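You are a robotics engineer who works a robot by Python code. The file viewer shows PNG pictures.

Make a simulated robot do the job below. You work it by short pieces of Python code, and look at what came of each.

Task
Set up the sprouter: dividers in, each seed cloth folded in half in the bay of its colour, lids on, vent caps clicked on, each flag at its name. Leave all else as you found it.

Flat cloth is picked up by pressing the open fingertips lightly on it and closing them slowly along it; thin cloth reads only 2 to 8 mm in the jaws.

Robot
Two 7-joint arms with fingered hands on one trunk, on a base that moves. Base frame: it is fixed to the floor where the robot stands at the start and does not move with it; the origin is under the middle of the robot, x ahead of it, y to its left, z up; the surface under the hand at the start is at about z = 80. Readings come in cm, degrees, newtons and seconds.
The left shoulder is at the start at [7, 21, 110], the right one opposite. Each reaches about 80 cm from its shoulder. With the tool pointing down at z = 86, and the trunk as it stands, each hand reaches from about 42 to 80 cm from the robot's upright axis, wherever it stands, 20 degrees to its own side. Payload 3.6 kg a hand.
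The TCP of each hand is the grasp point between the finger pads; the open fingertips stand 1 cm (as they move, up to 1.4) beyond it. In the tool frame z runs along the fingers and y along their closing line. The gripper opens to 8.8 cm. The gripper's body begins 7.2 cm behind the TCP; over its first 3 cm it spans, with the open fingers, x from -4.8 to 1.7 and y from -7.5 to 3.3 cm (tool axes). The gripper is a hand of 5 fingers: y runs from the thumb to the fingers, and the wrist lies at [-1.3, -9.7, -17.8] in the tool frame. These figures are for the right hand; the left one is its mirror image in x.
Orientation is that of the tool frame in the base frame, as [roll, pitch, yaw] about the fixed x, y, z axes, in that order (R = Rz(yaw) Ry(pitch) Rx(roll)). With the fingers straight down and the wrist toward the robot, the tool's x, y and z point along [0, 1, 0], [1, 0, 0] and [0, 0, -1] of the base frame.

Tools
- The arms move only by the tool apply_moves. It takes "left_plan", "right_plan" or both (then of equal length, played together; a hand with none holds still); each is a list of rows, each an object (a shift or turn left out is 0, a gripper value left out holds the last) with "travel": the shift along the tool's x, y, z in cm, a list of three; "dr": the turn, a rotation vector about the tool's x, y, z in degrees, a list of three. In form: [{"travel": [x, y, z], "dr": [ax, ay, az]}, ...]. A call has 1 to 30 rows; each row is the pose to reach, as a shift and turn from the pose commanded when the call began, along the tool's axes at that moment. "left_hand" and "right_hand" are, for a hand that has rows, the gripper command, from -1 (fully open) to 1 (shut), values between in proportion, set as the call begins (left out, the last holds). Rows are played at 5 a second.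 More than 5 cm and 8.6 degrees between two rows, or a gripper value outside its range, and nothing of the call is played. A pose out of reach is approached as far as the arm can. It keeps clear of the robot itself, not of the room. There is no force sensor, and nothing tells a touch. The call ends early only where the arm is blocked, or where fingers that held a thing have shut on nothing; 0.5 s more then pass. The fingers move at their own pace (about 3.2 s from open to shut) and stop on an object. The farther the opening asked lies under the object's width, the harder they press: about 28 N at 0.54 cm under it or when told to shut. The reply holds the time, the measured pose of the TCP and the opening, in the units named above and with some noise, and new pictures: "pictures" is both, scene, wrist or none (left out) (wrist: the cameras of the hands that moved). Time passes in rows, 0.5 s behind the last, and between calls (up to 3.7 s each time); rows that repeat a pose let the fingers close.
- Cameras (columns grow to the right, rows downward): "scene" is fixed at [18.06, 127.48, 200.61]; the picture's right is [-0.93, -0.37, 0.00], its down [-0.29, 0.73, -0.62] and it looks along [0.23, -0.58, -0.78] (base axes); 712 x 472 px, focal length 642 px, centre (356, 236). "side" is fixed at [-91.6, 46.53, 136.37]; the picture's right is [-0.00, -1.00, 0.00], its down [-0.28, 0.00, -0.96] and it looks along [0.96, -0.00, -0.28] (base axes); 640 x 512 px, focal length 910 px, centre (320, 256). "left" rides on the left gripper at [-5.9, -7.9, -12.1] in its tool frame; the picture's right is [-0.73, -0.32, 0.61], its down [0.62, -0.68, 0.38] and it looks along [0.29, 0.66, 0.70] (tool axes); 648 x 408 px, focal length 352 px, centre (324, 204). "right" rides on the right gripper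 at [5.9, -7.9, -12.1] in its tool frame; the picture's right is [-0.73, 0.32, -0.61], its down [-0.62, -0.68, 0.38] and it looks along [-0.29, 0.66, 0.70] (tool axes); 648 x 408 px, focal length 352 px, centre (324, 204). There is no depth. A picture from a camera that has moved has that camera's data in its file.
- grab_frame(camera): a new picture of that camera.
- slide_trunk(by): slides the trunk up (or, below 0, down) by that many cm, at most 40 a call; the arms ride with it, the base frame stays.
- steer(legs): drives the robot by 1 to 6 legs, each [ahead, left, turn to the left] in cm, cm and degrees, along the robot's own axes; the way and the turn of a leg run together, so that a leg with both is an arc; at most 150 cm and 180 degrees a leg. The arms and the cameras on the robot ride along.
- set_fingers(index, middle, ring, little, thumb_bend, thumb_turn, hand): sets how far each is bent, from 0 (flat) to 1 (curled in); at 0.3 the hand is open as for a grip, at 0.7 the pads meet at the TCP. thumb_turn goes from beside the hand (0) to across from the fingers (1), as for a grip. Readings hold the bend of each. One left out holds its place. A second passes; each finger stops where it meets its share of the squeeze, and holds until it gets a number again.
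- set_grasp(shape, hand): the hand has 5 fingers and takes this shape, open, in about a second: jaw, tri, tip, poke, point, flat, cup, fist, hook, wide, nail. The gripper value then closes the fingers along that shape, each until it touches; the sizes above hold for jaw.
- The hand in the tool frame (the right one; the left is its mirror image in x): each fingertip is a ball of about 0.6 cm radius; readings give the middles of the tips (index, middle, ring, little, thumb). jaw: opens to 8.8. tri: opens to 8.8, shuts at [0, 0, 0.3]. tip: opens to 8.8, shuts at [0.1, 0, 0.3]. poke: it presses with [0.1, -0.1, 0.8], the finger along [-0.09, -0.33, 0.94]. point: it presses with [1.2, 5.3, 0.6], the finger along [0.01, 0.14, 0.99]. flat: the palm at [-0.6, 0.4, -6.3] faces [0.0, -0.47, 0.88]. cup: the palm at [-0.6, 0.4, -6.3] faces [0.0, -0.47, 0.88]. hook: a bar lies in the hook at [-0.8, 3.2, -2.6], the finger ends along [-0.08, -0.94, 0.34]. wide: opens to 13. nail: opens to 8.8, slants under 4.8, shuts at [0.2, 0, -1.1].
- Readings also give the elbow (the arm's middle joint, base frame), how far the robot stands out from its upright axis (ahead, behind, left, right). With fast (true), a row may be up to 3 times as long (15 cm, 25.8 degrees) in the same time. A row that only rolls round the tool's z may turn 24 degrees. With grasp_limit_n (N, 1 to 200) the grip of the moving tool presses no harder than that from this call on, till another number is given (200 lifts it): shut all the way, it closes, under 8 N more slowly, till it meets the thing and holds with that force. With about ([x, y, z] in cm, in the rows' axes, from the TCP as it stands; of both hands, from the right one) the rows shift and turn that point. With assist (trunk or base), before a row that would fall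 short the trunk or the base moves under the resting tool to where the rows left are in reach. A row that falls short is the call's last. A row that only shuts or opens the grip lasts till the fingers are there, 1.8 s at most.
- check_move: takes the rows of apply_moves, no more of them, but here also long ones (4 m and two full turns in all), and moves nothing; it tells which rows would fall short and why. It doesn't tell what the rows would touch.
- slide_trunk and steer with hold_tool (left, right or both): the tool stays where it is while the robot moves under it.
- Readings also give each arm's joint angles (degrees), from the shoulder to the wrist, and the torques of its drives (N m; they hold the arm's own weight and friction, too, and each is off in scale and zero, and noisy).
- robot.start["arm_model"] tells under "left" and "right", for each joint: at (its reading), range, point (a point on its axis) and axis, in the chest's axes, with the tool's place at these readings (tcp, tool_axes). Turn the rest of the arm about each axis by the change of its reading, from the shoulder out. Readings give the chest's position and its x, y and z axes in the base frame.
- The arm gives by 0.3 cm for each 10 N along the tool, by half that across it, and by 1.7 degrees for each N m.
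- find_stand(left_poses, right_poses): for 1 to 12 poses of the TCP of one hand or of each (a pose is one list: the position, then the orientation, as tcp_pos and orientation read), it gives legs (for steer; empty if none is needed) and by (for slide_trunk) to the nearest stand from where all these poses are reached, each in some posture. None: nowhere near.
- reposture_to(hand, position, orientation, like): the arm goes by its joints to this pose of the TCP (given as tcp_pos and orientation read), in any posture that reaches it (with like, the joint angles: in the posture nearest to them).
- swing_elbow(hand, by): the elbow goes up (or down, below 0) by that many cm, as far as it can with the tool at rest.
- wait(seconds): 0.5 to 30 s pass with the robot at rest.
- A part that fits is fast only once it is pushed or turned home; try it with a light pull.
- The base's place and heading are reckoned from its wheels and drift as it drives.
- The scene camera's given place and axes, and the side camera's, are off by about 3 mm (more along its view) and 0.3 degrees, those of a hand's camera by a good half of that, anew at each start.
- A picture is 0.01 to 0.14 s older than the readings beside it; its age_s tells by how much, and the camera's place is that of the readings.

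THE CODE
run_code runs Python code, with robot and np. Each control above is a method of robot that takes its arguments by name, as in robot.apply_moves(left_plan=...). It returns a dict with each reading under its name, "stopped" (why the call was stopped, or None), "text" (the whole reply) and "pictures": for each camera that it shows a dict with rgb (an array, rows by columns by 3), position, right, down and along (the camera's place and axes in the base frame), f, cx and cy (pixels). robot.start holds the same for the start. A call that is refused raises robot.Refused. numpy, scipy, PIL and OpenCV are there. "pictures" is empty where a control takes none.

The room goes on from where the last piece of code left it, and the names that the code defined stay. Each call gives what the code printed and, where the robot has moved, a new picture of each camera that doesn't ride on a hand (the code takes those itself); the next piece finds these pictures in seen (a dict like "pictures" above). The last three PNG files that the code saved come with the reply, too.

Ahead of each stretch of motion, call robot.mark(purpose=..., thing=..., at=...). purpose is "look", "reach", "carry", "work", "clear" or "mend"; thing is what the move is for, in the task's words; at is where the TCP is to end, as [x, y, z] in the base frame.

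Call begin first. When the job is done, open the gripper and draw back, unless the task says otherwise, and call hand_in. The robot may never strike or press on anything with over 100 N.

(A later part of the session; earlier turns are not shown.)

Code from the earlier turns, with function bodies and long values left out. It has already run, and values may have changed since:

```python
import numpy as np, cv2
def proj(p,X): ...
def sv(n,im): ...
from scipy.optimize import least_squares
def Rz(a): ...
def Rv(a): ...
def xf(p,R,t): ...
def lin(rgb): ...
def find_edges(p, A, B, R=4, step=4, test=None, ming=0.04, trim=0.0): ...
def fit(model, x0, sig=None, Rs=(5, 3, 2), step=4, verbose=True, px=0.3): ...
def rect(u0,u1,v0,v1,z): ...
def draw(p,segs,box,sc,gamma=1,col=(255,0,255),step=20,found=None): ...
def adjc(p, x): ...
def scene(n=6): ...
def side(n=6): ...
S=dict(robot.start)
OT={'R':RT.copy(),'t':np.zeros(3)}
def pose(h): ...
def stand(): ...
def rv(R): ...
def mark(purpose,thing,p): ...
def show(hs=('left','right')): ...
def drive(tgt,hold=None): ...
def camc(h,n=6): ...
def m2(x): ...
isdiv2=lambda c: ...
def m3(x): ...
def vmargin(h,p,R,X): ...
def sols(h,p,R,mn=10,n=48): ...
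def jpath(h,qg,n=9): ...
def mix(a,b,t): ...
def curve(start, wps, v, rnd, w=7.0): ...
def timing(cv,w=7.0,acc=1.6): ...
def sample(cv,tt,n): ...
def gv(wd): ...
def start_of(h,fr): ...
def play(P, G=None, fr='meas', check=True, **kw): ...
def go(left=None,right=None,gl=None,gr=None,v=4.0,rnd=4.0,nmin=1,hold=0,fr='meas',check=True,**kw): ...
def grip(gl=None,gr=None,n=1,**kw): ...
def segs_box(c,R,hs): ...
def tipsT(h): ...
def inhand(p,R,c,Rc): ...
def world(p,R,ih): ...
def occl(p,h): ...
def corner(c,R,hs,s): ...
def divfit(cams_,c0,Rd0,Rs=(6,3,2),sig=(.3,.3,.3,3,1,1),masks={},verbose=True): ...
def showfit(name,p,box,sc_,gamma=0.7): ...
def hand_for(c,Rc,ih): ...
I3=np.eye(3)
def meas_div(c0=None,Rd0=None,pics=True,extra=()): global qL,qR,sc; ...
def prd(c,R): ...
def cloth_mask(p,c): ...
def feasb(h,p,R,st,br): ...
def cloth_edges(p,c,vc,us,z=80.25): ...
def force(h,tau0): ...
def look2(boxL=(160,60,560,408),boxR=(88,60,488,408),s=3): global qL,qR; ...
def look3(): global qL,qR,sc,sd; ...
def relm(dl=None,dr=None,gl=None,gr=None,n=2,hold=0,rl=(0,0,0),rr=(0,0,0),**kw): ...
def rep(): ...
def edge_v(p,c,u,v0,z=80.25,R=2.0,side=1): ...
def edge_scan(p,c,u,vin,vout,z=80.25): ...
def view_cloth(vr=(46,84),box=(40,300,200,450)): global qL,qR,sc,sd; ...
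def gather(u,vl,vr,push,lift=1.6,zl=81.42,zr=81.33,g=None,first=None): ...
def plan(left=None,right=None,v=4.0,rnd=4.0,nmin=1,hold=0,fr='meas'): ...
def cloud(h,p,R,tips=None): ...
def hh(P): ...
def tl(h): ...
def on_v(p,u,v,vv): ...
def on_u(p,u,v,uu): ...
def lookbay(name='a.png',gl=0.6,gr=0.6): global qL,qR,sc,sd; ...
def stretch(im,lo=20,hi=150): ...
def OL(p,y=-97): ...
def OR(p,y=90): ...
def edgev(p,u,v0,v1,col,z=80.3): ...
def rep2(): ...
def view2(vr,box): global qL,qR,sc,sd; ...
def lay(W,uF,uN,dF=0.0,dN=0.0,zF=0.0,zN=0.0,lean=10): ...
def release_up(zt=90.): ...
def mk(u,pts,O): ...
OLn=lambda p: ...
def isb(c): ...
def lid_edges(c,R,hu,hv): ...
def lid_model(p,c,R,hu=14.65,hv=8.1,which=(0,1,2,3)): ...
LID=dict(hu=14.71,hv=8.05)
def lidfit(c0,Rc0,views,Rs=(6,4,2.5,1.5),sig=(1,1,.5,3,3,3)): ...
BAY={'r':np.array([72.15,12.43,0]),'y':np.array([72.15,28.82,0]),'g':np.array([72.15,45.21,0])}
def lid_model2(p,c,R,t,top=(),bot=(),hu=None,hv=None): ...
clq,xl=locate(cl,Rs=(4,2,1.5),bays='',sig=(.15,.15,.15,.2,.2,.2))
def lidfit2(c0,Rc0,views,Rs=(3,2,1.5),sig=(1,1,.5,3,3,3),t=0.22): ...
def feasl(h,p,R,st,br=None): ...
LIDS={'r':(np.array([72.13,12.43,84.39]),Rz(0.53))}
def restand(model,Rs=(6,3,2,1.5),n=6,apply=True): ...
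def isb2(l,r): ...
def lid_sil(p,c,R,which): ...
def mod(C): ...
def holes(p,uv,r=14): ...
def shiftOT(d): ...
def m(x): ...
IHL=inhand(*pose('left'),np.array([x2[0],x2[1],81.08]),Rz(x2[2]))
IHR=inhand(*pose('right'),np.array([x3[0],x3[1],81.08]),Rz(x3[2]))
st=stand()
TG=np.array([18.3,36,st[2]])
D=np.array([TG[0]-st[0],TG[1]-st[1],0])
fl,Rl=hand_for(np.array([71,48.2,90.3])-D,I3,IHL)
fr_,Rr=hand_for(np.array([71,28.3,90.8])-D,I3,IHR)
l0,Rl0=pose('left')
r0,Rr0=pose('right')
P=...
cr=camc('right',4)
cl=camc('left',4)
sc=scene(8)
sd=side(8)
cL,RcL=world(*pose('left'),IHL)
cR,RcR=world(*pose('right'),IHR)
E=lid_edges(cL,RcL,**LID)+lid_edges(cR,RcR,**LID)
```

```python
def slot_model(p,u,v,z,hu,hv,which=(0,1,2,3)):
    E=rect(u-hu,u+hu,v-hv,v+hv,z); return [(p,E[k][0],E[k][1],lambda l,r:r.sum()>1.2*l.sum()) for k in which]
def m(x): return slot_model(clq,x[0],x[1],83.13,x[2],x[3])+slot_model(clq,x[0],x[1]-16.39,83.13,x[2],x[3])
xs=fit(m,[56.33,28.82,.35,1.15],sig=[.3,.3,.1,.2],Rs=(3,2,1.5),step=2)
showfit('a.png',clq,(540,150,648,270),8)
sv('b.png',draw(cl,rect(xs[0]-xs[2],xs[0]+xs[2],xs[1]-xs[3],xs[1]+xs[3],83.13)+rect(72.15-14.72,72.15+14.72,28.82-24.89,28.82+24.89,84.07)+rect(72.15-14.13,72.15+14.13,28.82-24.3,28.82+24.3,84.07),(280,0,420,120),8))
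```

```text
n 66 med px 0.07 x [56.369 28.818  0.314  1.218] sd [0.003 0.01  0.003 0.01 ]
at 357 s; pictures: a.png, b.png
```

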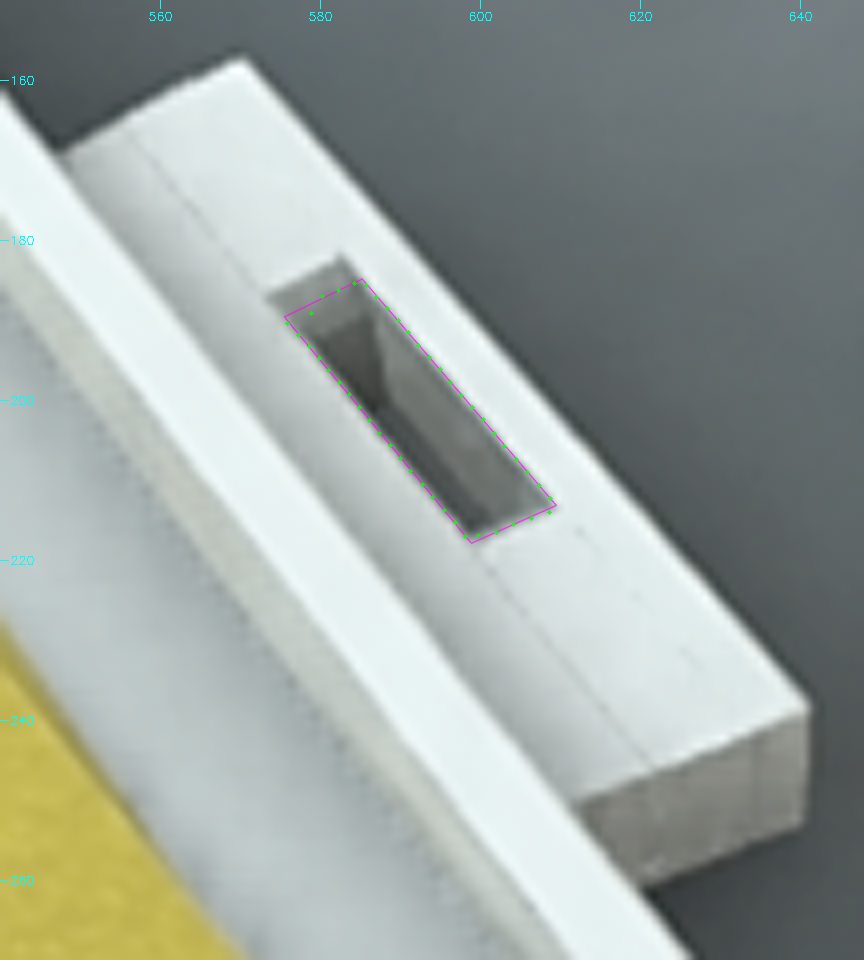

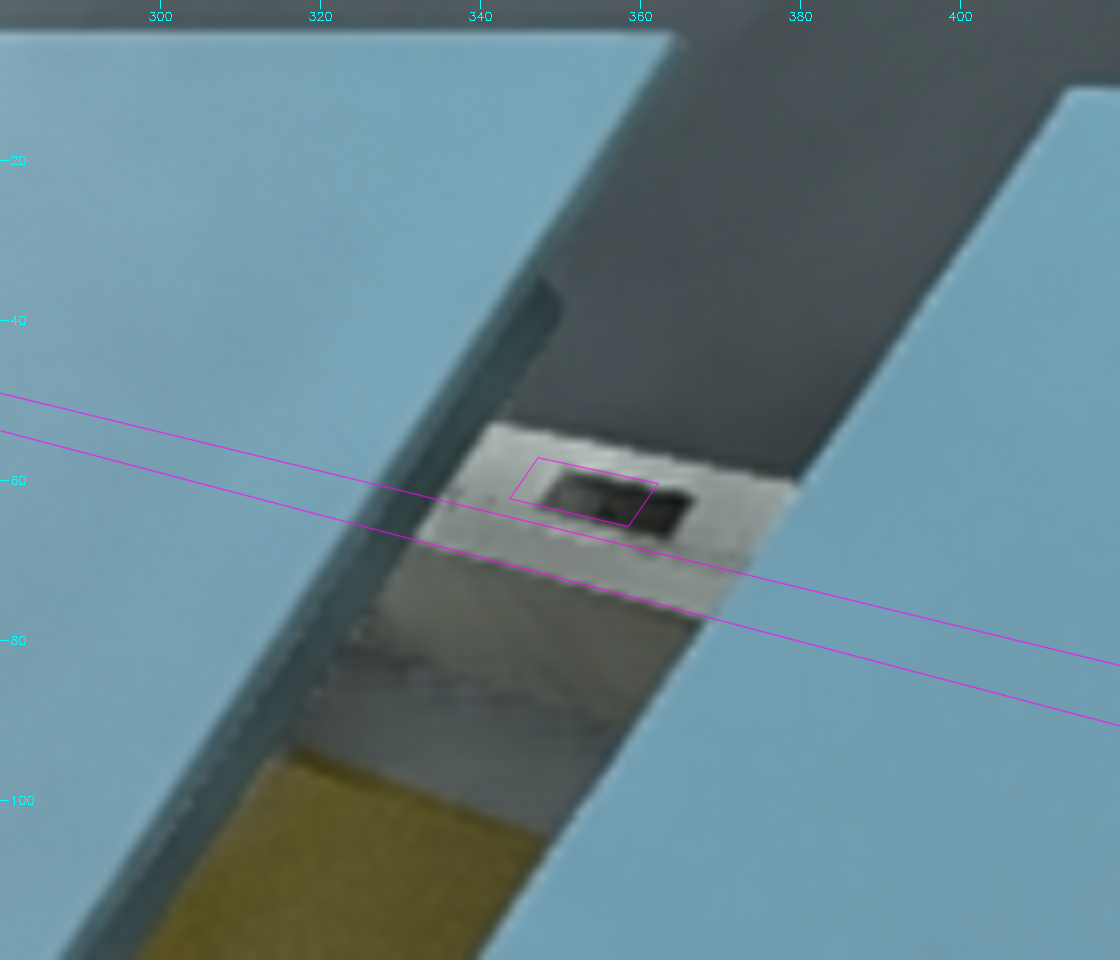

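```python
SL=dict(u=56.37,z=83.22,hu=0.32,hv=1.35)
def m(x): return slot_model(clq,x[0],28.82,x[1],x[2],x[3])+slot_model(clq,x[0],28.82-16.39,x[1],x[2],x[3])
xs=fit(m,[56.37,83.28,.32,1.37],sig=[.3,.3,.1,.2],Rs=(1.5,1.2),step=2)
SL=dict(u=xs[0],z=xs[1],hu=xs[2],hv=xs[3])
def slotm(p,v,which=(0,1,2,3)): return slot_model(p,SL['u'],v,SL['z'],SL['hu'],SL['hv'],which)
def joint(x0=(0,-0.6,0),Rs=(5,3,2,1.5),extra=None,useL=True,useR=True):
    o=np.array([72,37,0.]); cL,RcL=world(*pose('left'),IHL); cR,RcR=world(*pose('right'),IHR)
    for p in (cl,cr): p['f32']=lin(p['rgb'])
    def un(x):
        R=Rz(x[2]); t=o-R@o+[x[0],x[1],0]
        return R,t,(R@cL+t+x[3:6],Rv(x[6:9])@R@RcL),(R@cR+t+x[9:12],Rv(x[12:15])@R@RcR),adjc(xf(cl,R,t),x[15:21]),adjc(xf(cr,R,t),x[21:27])
    def m(x):
        R,t,A,B,L,Q=un(x); return extra(A,B,L,Q)
    x=fit(m,np.r_[x0,np.zeros(24)],sig=[1,1,.3]+([.12]*3+[2]*3)*2+([.06]*3+[.12]*3)*2,Rs=Rs,verbose=False)
    R,t,A,B,L,Q=un(x); print('n',sum(len(f[0]) for f in fit.last[1]),'stand',np.round(x[:3],2),np.round(fit.sd[:3],2),'\n dL',np.round(x[3:9],2),'dR',np.round(x[9:15],2),'\n cam',np.round(x[15:],2))
    print('L',np.round(A[0],2),np.round(rv(A[1]),2),'R',np.round(B[0],2),np.round(rv(B[1]),2))
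    joint.c={k:[m_[0] for m_ in fit.last[0] if m_[0]['rgb'] is p['rgb']][0] for k,p in (('left',cl),('right',cr))}
    return R,t,A,B
def applyOT(R,t): OT['R'],OT['t']=OT['R']@R.T,OT['t']-OT['R']@R.T@t
def ex(A,B,L,Q):
    return (lid_model(sc,*A,which=(0,1,2,3),**LID)+lid_model(sc,*B,which=(1,2,3),**LID)+lid_model(sd,*A,which=(1,2,3),**LID)
      +lid_model(L,*A,which=(0,3),**LID)+lid_model2(L,*A,0.25,(),(2,))+lid_model(L,*B,which=(0,3),**LID)+lid_model(Q,*B,which=(1,2),**LID)+lid_model(Q,*A,which=(1,),**LID)+slotm(L,28.82))
Rj,tj,A,B=joint(extra=ex)
showfit('a.png',joint.c['left'],(150,0,648,408),2.5); showfit('b.png',joint.c['right'],(0,0,648,408),2); showfit('c.png',sc,(170,130,420,340),5)
```

```text
n 74 med px 0.07 x [56.403 83.331  0.313  1.38 ] sd [0.004 0.018 0.003 0.01 ]
n 387 stand [-0.15 -0.61 -0.57] [0.08 0.09 0.24] 
 dL [-0.01 -0.11 -0.1   0.22  0.7  -0.11] dR [-0.01  0.65  0.68  2.29  0.25  0.93] 
 cam [ 0.18  0.02  0.03  0.07 -0.85 -0.14 -0.01 -0.63 -0.    1.46 -0.02  0.06]
L [71.03 48.52 90.07] [ 0.16  0.82 -0.51] R [70.96 29.41 91.35] [2.07 0.28 0.61]
at 357 s; pictures: a.png, b.png, c.png
```

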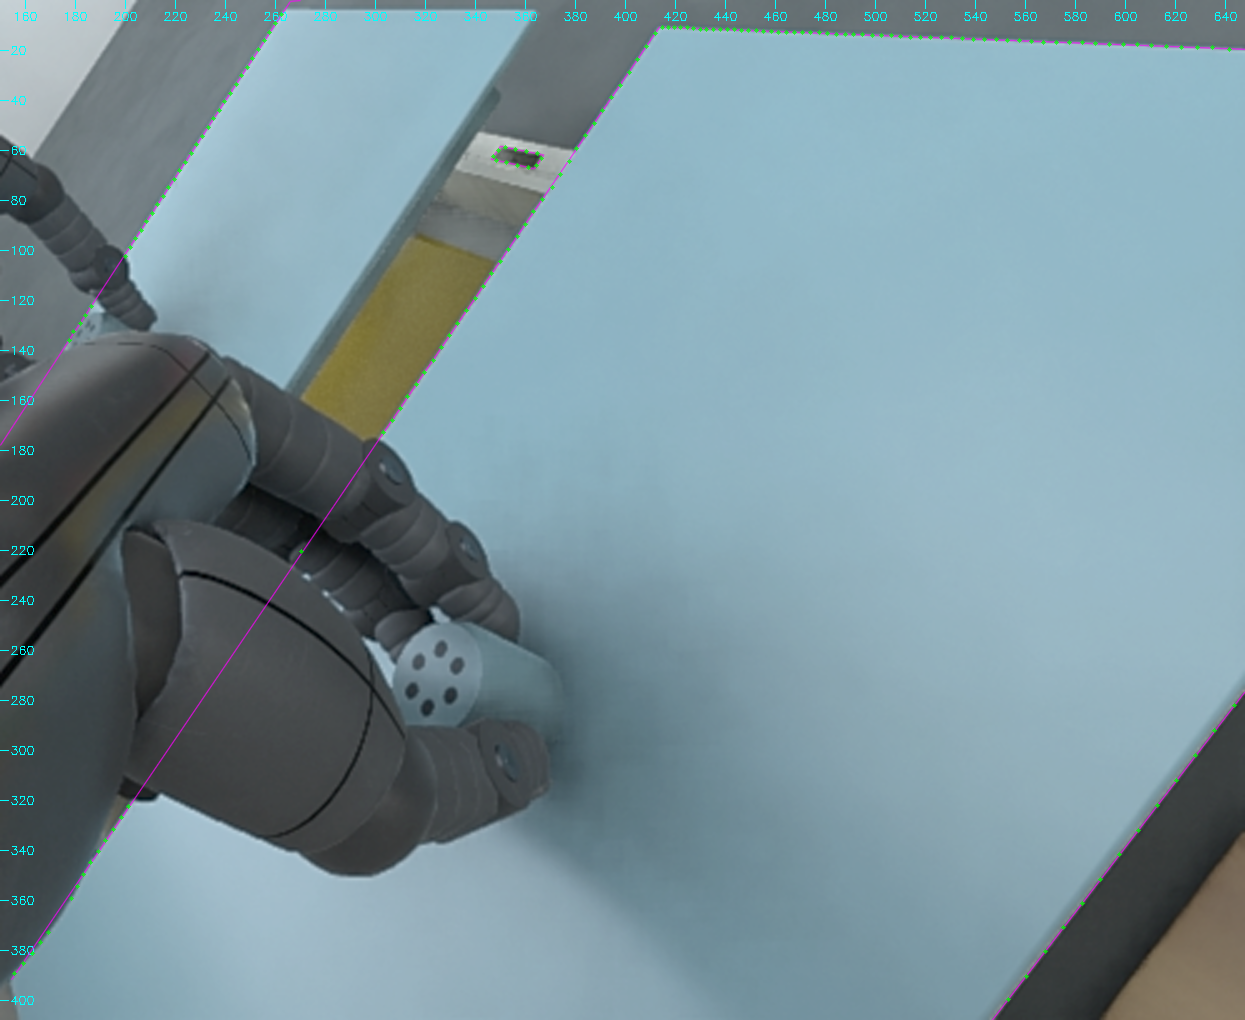

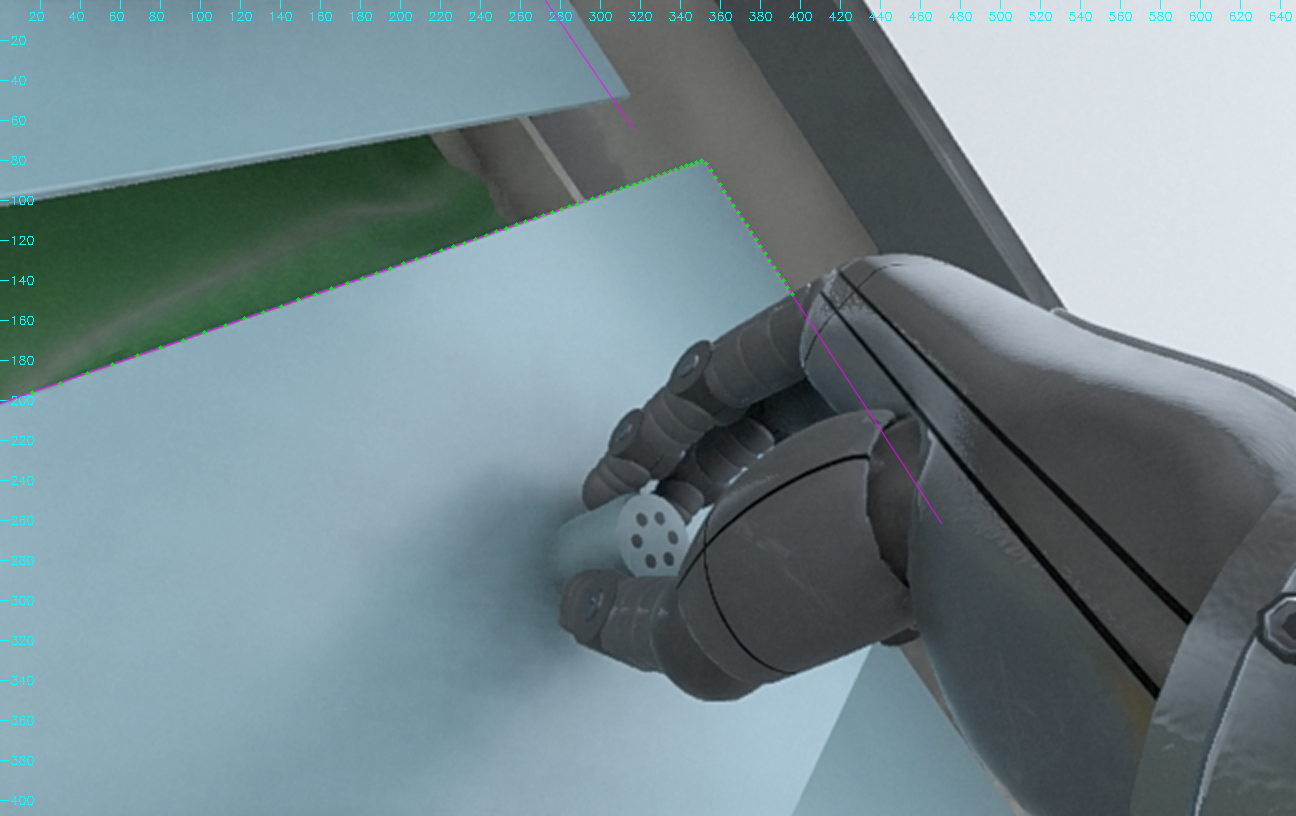

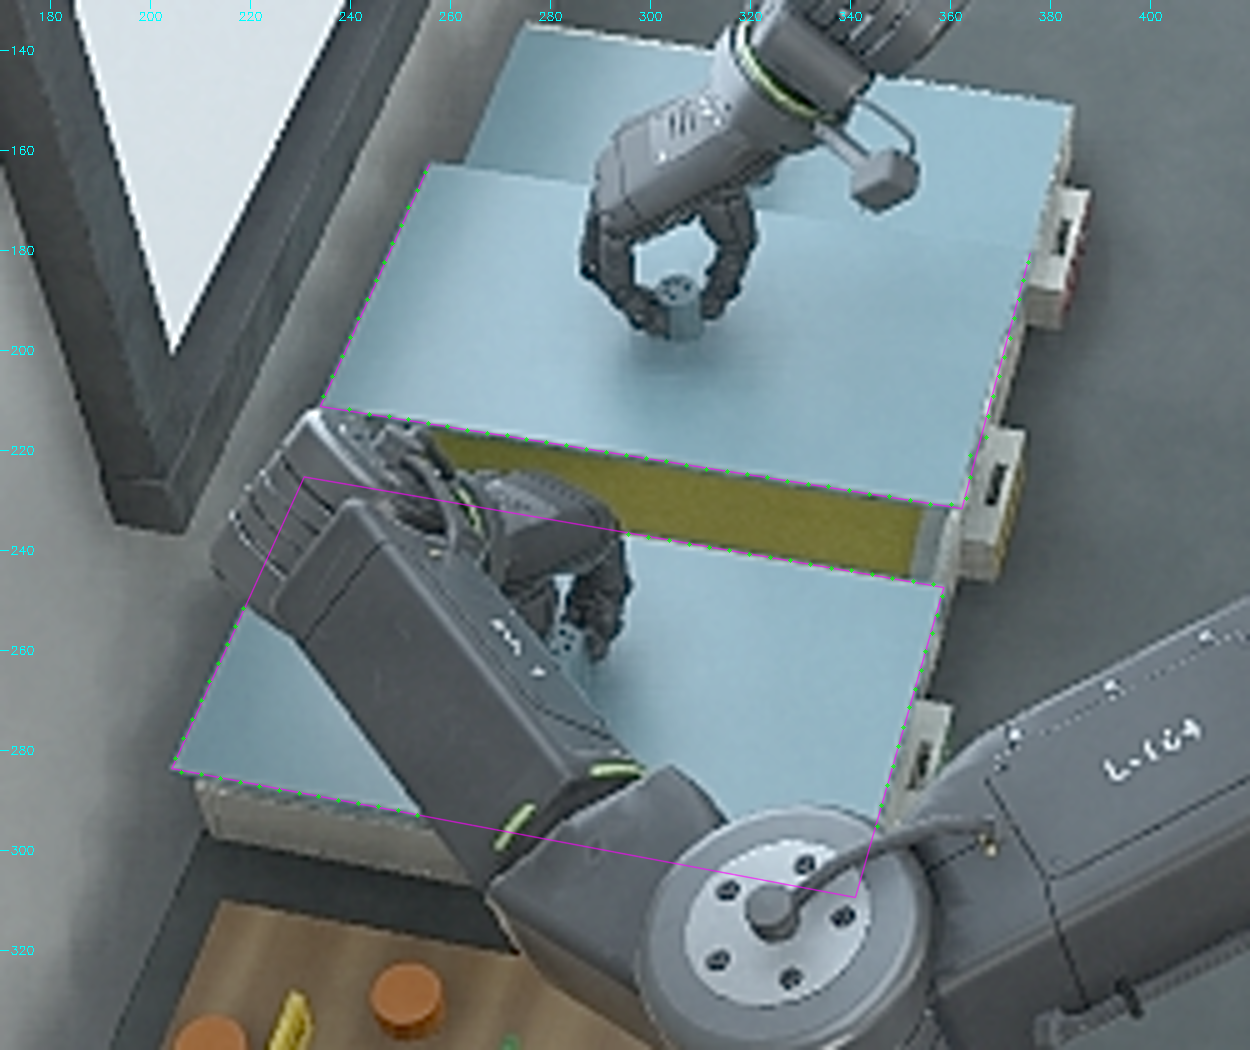

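```python
def fit2(model,x0,sig,Rs=(5,3,2),step=4,px=0.3,neff=8,pts=None,verbose=True,mu=None):
    x=np.array(x0,float); mu=np.array(x0 if mu is None else mu,float)
    for R in Rs:
        M=model(x); F=[find_edges(m[0],m[1],m[2],R,step,m[3],ming=0.025) for m in M]; c=max(1.5,R)
        def rs(x):
            r=[]
            for m,(ts,U,nr) in zip(model(x),F):
                if len(ts):
                    e=(proj(m[0],np.array(m[1])+ts[:,None]*(np.array(m[2])-m[1]))-U)@nr/px
                    r.append(np.sign(e)*c*np.sqrt(np.log1p((e/c)**2))*min(1,np.sqrt(neff/len(ts))))
            if pts is not None: r.append(pts(x))
            r.append((x-mu)/np.array(sig)); return np.concatenate(r)
        s=least_squares(rs,x); x=s.x
    fit.sd=np.sqrt(np.diag(np.linalg.inv(s.jac.T@s.jac))); fit.last=(model(x),F)
    fit.res=[(len(ts),round(float(np.median((proj(m[0],np.array(m[1])+ts[:,None]*(np.array(m[2])-m[1]))-U)@nr)),2) if len(ts) else None) for m,(ts,U,nr) in zip(model(x),F)]
    if verbose: print('x',np.round(x,3),'sd',np.round(fit.sd,3),'res',fit.res)
    return x
KH=2.42
def joint(x0=(0,-0.6,0),Rs=(5,3,2,1.5),extra=None,hs=('left','right'),ssig=(1,1,.3)):
    o=np.array([72,37,0.]); cL,RcL=world(*pose('left'),IHL); cR,RcR=world(*pose('right'),IHR)
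    for p in (cl,cr): p['f32']=lin(p['rgb'])
    HO={}
    for h,p,c_,R_ in (('left',cl,cL,RcL),('right',cr,cR,RcR)):
        if h in hs:
            H=holes(p,proj(p,c_+KH*R_[:,2]),16); 
            if len(H)==6: HO[h]=H.mean(0)
    def un(x):
        R=Rz(x[2]); t=o-R@o+[x[0],x[1],0]
        return R,t,(R@cL+t+x[3:6],Rv(x[6:9])@R@RcL),(R@cR+t+x[9:12],Rv(x[12:15])@R@RcR),adjc(xf(cl,R,t),x[15:21]),adjc(xf(cr,R,t),x[21:27])
    def m(x):
        R,t,A,B,L,Q=un(x); return extra(A,B,L,Q)
    def pts(x):
        R,t,A,B,L,Q=un(x); return np.concatenate([np.zeros(0)]+[(proj(p,X[0]+KH*X[1][:,2])-HO[h])/0.6 for h,p,X in (('left',L,A),('right',Q,B)) if h in HO])
    x=fit2(m,np.r_[x0,np.zeros(24)],sig=list(ssig)+([.12]*3+[2]*3)*2+([.06]*3+[.12]*3)*2,Rs=Rs,verbose=False,pts=pts)
    R,t,A,B,L,Q=un(x); print(list(HO),'stand',np.round(x[:3],2),np.round(fit.sd[:3],2),'\n dL',np.round(x[3:9],2),'dR',np.round(x[9:15],2),'\n cam',np.round(x[15:],2),'\n',fit.res)
    print('L',np.round(A[0],2),np.round(rv(A[1]),2),'R',np.round(B[0],2),np.round(rv(B[1]),2))
    joint.c={'left':L,'right':Q}
    for k,p in (('left',cl),('right',cr)):
        f=[m_[0] for m_ in fit.last[0] if m_[0]['rgb'] is p['rgb']]
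        if f: joint.c[k]=f[0]
    return R,t,A,B
def anyedge(p,c,R,which):
    E=lid_edges(c,R,**LID); return [(p,E[k][0],E[k][1],None) for k in which]
def ex(A,B,L,Q):
    return (lid_model(sc,*A,which=(0,1,2,3),**LID)+lid_model(sc,*B,which=(1,2,3),**LID)+lid_model(sd,*A,which=(1,2,3),**LID)
      +lid_model(L,*A,which=(0,3),**LID)+lid_model2(L,*A,0.25,(),(2,))+lid_model(L,*B,which=(0,),**LID)+lid_model(Q,*B,which=(0,1,2),**LID)+lid_model(Q,*A,which=(1,),**LID)+lid_model2(Q,*A,0.25,(),(0,))+slotm(L,28.82))
Rj,tj,A,B=joint(extra=ex,Rs=(8,5,3,2,1.5))
showfit('a.png',joint.c['left'],(150,0,648,408),2.5); showfit('b.png',joint.c['right'],(0,0,648,408),2); showfit('c.png',sc,(170,130,420,340),5)
```

```text
[] stand [-0.05 -0.65 -0.28] [0.05 0.04 0.1 ] 
 dL [-0.07 -0.06 -0.1   0.53  0.78 -0.35] dR [ 0.19 -0.   -0.01  0.96  0.74  0.03] 
 cam [-0.02  0.05 -0.    0.17 -0.1   0.    0.05 -0.02 -0.16 -0.07  0.   -0.18] 
 [(16, 0.03), (8, 0.36), (13, 0.13), (13, -0.01), (13, 0.14), (31, 0.04), (13, 1.3), (12, -0.09), (10, -0.02), (16, 0.14), (48, -0.01), (58, 0.05), (12, -0.03), (34, 0.05), (16, -0.05), (21, -0.0), (59, -0.04), (13, 0.03), (47, -0.01), (2, -1.66), (4, 0.09), (2, 1.2), (4, -0.04)]
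L [71.   48.51 90.08] [ 0.47  0.91 -0.46] R [71.3  28.71 90.66] [0.74 0.76 0.  ]
at 357 s; pictures: a.png, b.png, c.png
```

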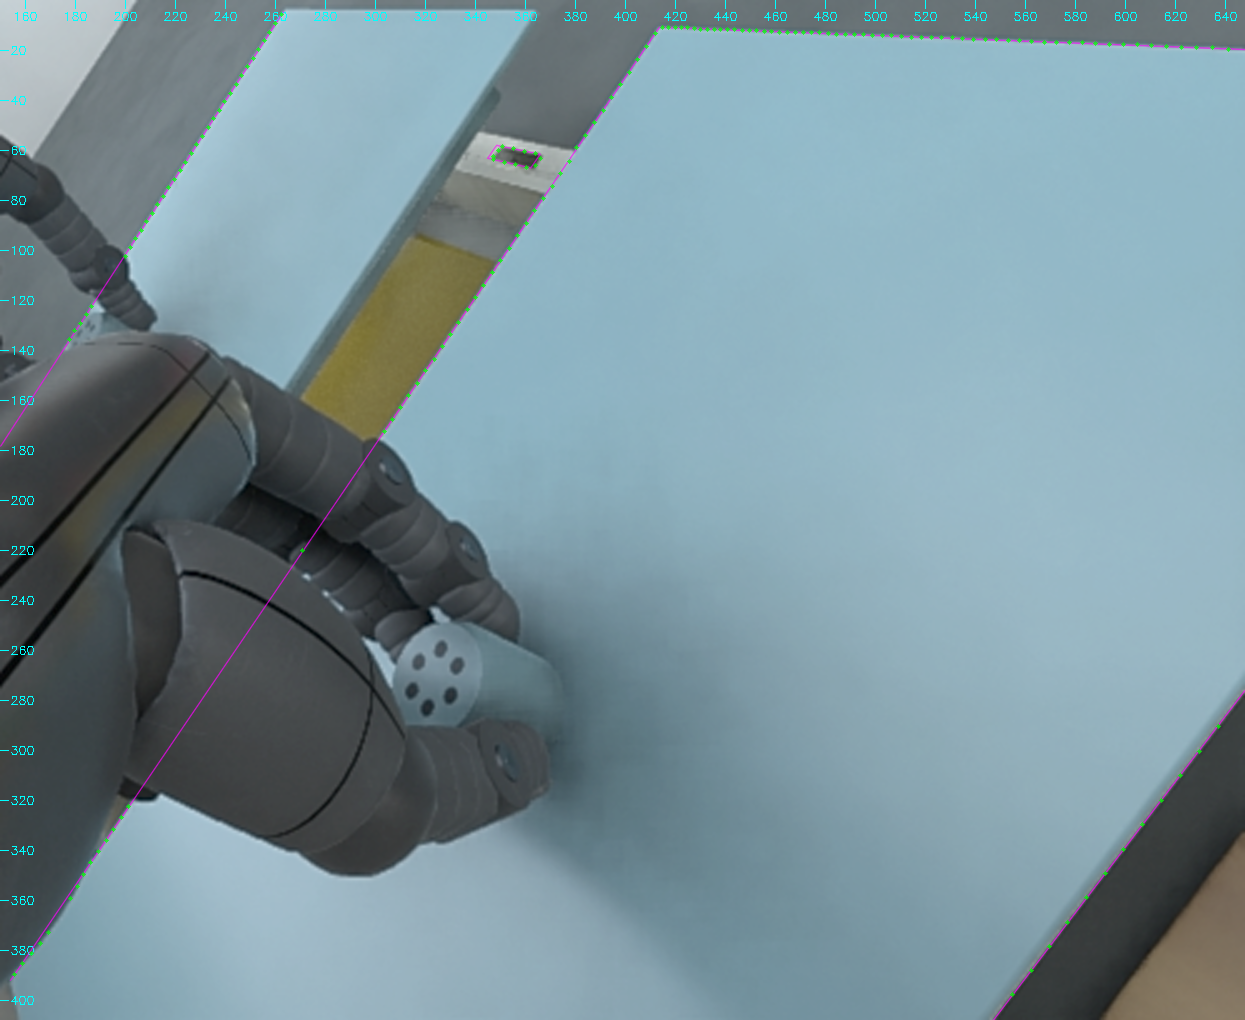

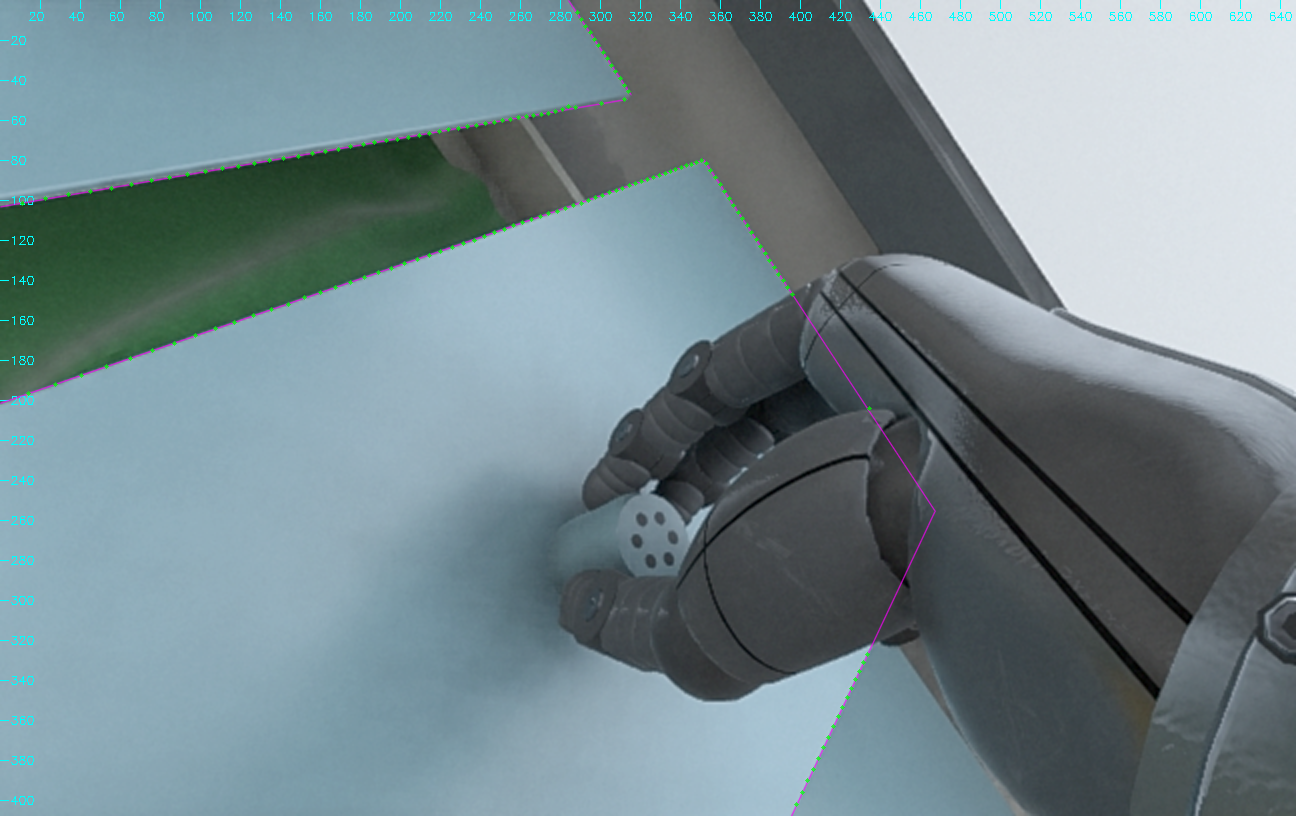

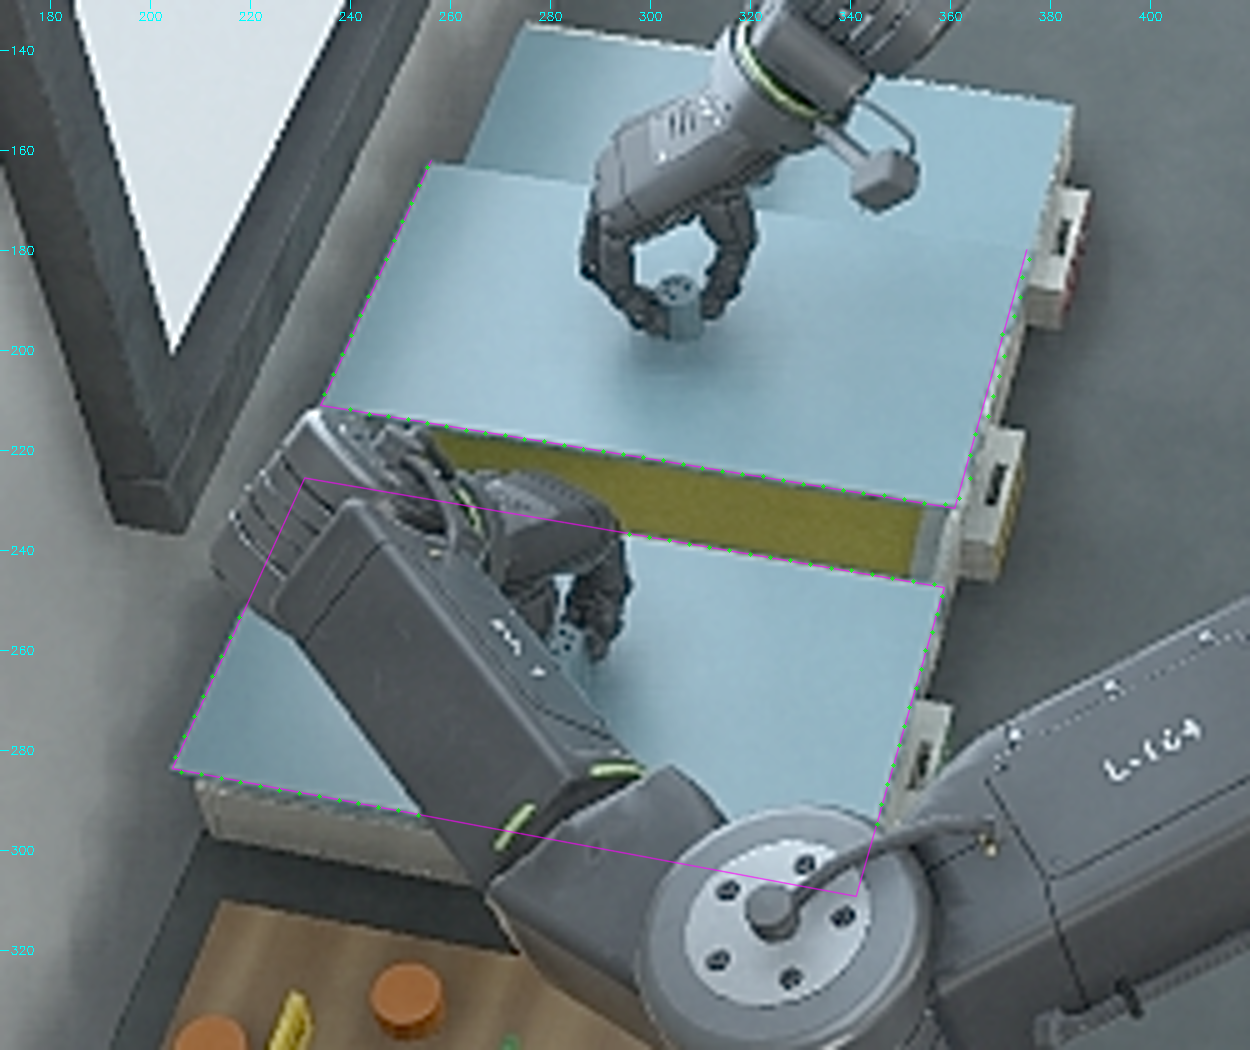

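```python
applyOT(Rj,tj)
IHL=inhand(*pose('left'),*A); IHR=inhand(*pose('right'),B[0]+[-0.04,0,0],B[1])
pl,Rl=hand_for(BAY['g']+[0,0.25,86.3],I3,IHL); pr,Rr=hand_for(BAY['y']+[0,0,85.9],I3,IHR)
mark('carry','lid',pr)
go(left=[(pl+[0,0.8,1.5],Rl,1.3),(pl,Rl,0.9)],right=[(pr+[0,0,1.8],Rr,1.3),(pr,Rr,0.9)],v=1.3,rnd=1.2)
show(); print(S['left_fingertips'],S['right_fingertips'])
cr=camc('right',4); cl=camc('left',4); sc=scene(8); sd=side(8)
cL,RcL=world(*pose('left'),IHL); cR,RcR=world(*pose('right'),IHR)
E=lid_edges(cL,RcL,**LID)+lid_edges(cR,RcR,**LID)
sv('a.png',draw(cl,E,(0,0,648,408),2,step=50)); sv('b.png',draw(cr,E,(0,0,648,408),2,step=50)); sv('c.png',draw(sc,E,(170,100,420,340),5,step=50))
```

```text
t 358.8 stopped None stand [ 19.    36.37  -9.73 120.5 ]
left [72.04 45.44 87.95] y [-0.339 -0.941 -0.   ] z [ 0.016 -0.006 -1.   ] w 1.15 q [69.4, 47.5, -85.1, 82.4, -66.1, 64.2, 102.9] elb [ 54.  72. 113.]
right [72.   28.94 87.53] y [0.941 0.338 0.009] z [ 0.012 -0.008 -1.   ] w 1.33 q [82.7, 21.6, -108.2, 95.5, 43.7, -49.2, 66.4] elb [ 49.   1. 116.]
[[-0.66, 1.02, 0.33], [0.69, 1.08, 0.46], [2.09, -0.47, -5.48], [3.1, -0.51, -5.93], [0.0, -1.56, 0.15]] [[0.62, 1.02, 0.36], [-0.8, 1.32, 0.3], [-2.16, -0.42, -5.45], [-3.09, -0.43, -5.89], [0.01, -1.33, 0.12]]
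at 359 s; pictures: scene, side, a.png, b.png, c.png
```

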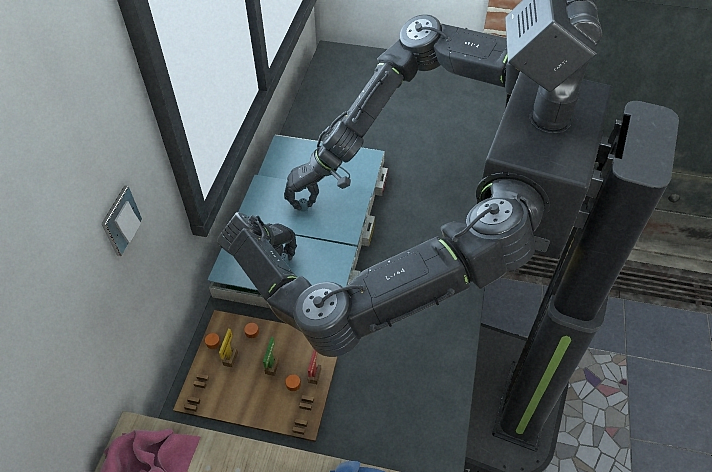

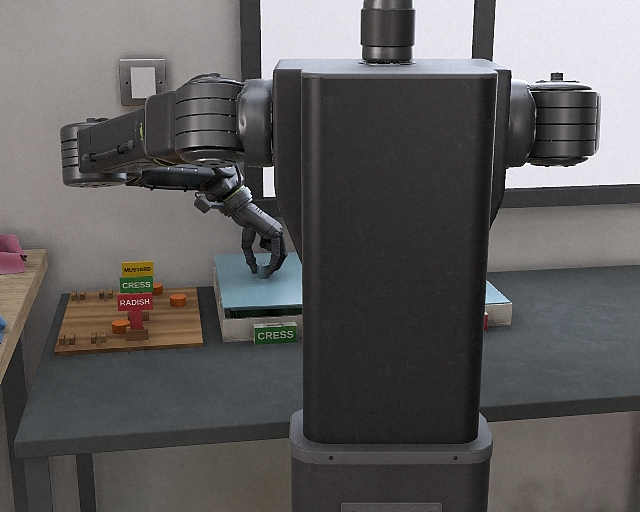

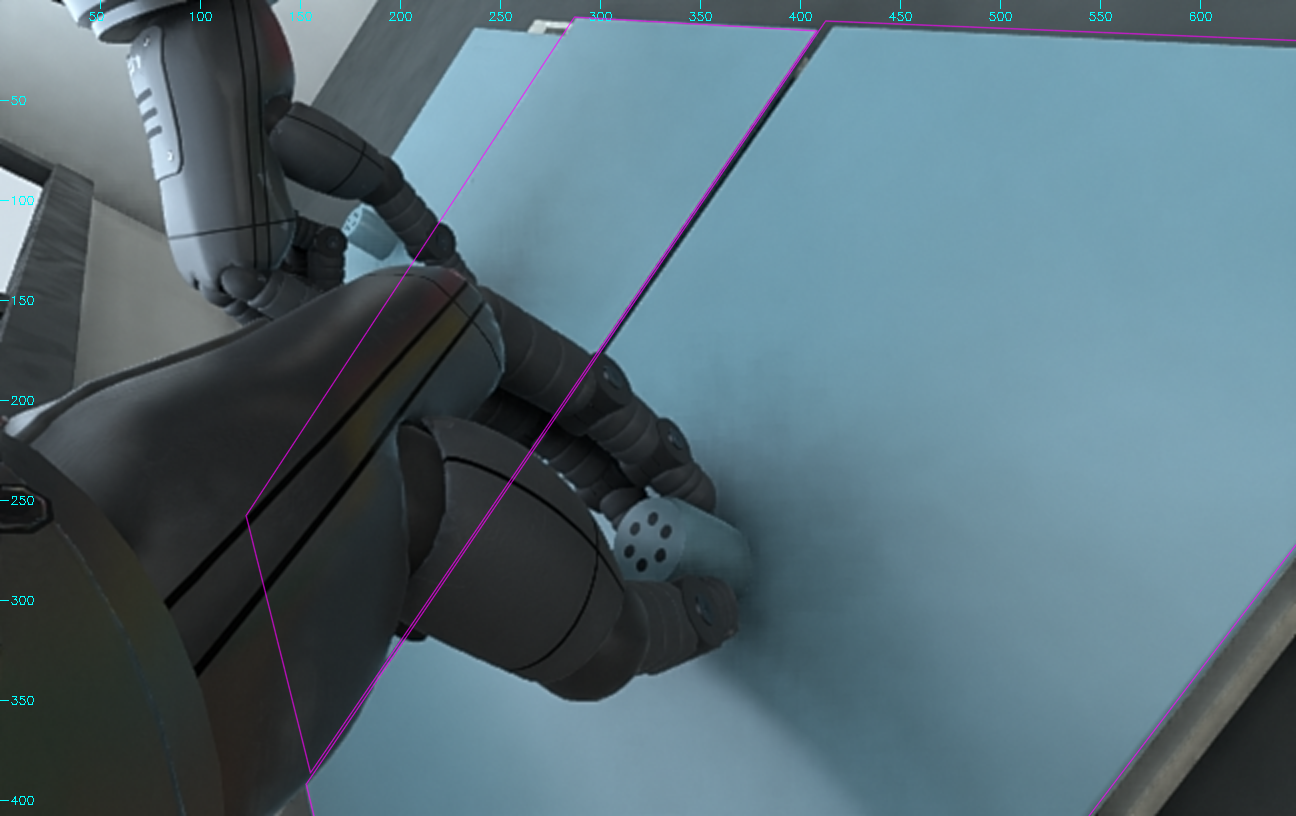

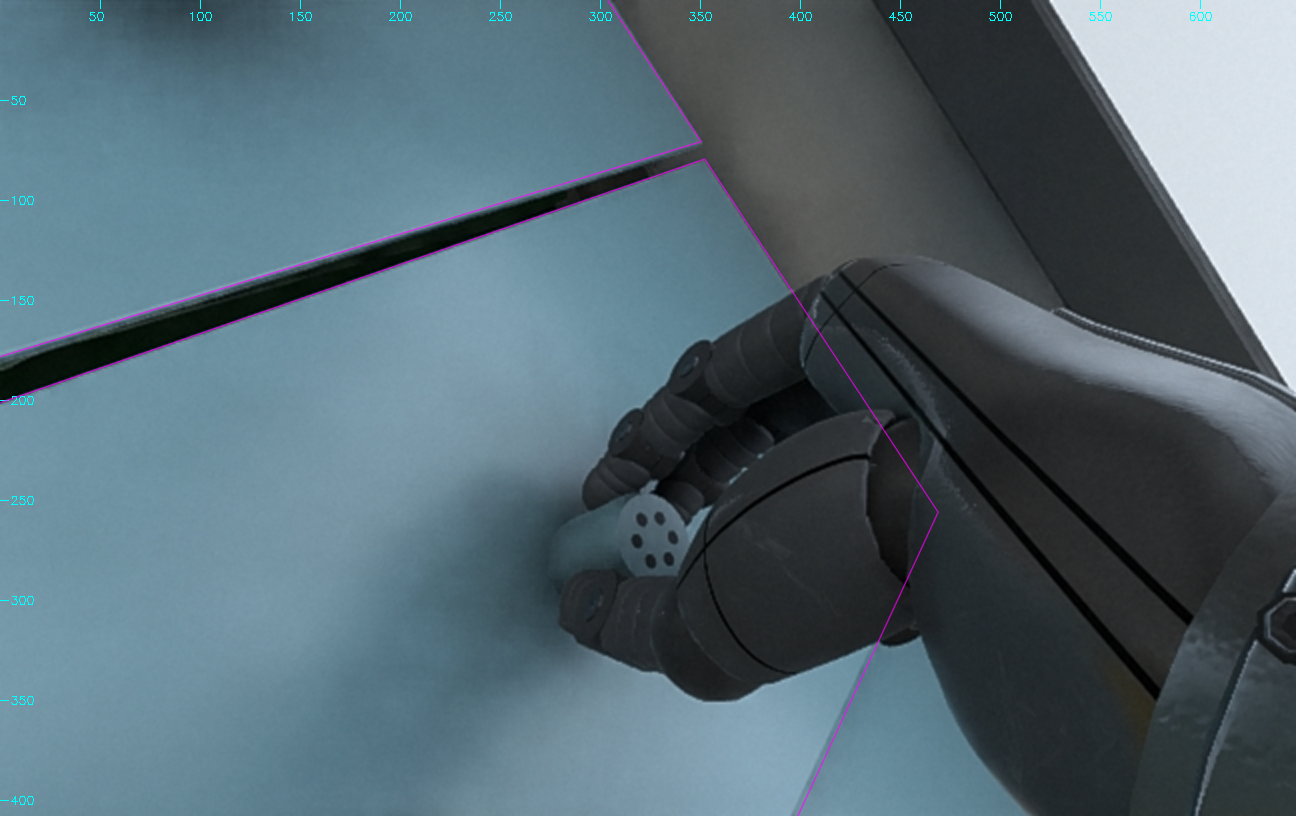

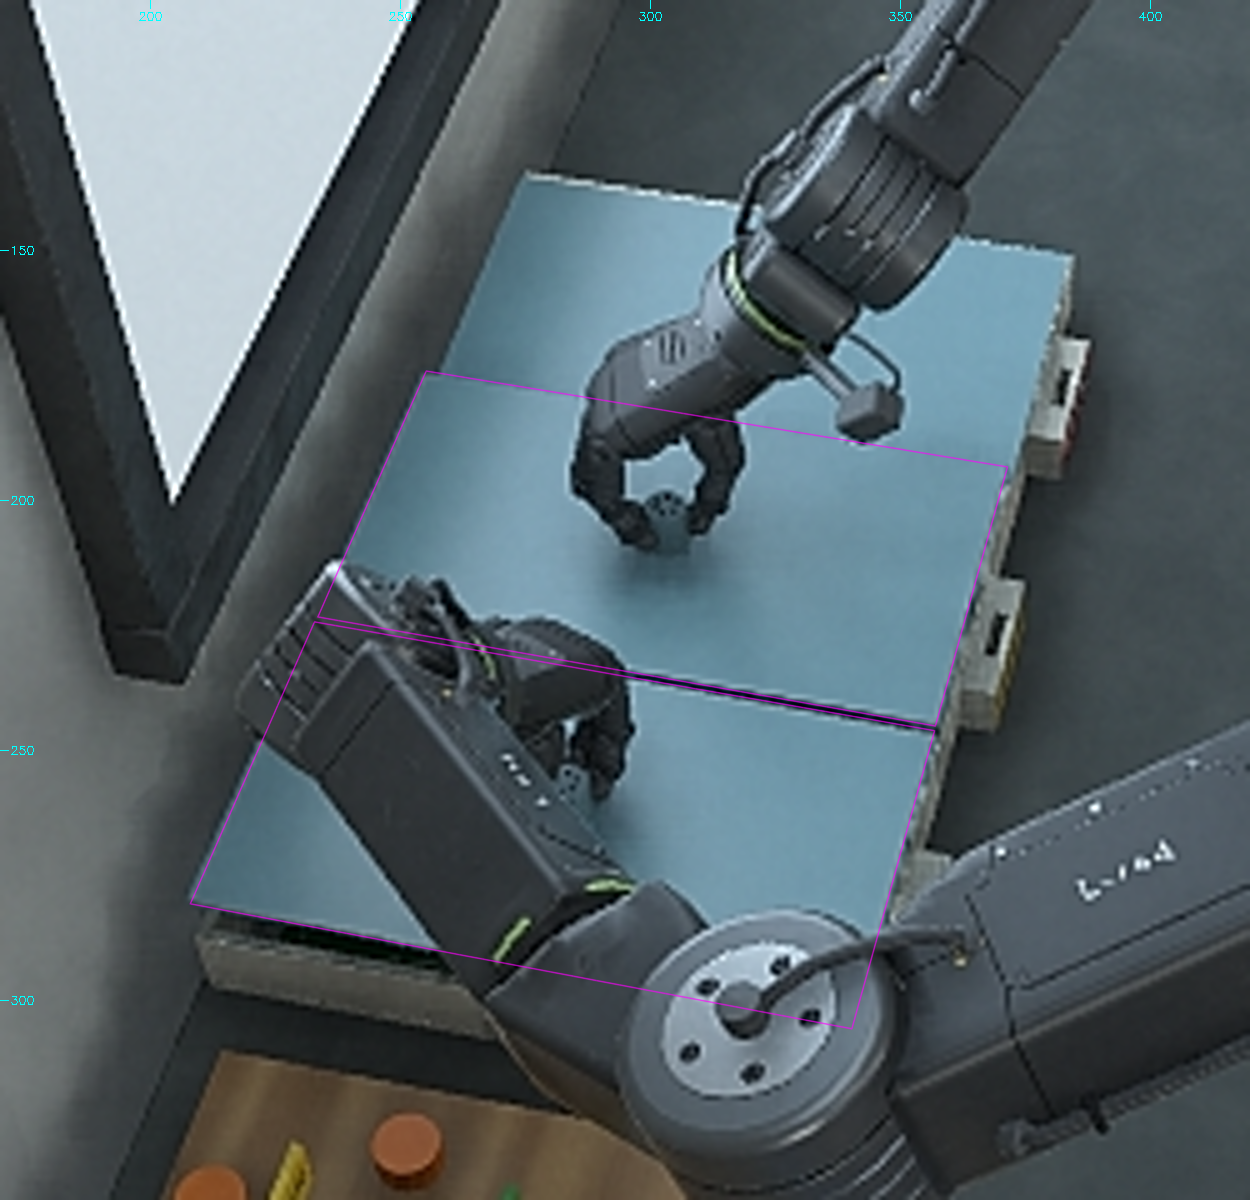

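```python
def ex(A,B,L,Q):
    return (lid_model(sc,*A,which=(0,1,2,3),**LID)+lid_model(sc,*B,which=(1,2),**LID)+lid_model(sd,*A,which=(1,2,3),**LID)
      +lid_model(L,*A,which=(0,3),**LID)+lid_model2(L,*A,0.25,(),(2,))+lid_model(L,*B,which=(3,),**LID)+lid_model(Q,*B,which=(1,2),**LID)+anyedge(Q,*B,(0,))+lid_model(Q,*A,which=(1,),**LID)+lid_model(L,*LIDS['r'],which=(0,3),**LID))
Rj,tj,A,B=joint(x0=(0,0,0),extra=ex,Rs=(4,3,2,1.5),ssig=(.07,.07,.12))
showfit('a.png',joint.c['left'],(150,0,648,408),2.5); showfit('b.png',sd,(200,230,320,350),8); showfit('c.png',sc,(170,130,420,340),5)
```

```text
[] stand [0.03 0.   0.06] [0.04 0.04 0.08] 
 dL [ 0.03  0.02 -0.01  0.33 -0.7  -0.23] dR [ 0.02 -0.03  0.    0.41 -0.02 -0.02] 
 cam [-0.01  0.03 -0.03 -0.01 -0.11 -0.03  0.08 -0.02 -0.09 -0.05  0.03 -0.1 ] 
 [(15, 0.1), (8, 0.18), (13, 0.29), (13, 0.29), (11, 0.11), (18, -0.03), (8, 0.02), (11, -0.04), (16, -0.0), (40, 0.02), (58, -0.01), (13, -0.06), (30, 0.02), (19, -0.02), (59, -0.02), (21, -0.05), (20, 0.01), (22, -0.02), (12, -0.04)]
L [72.14 45.43 86.31] [ 0.46 -0.74 -0.23] R [72.2  28.74 85.97] [ 0.51 -0.12 -0.06]
at 359 s; pictures: a.png, b.png, c.png
```

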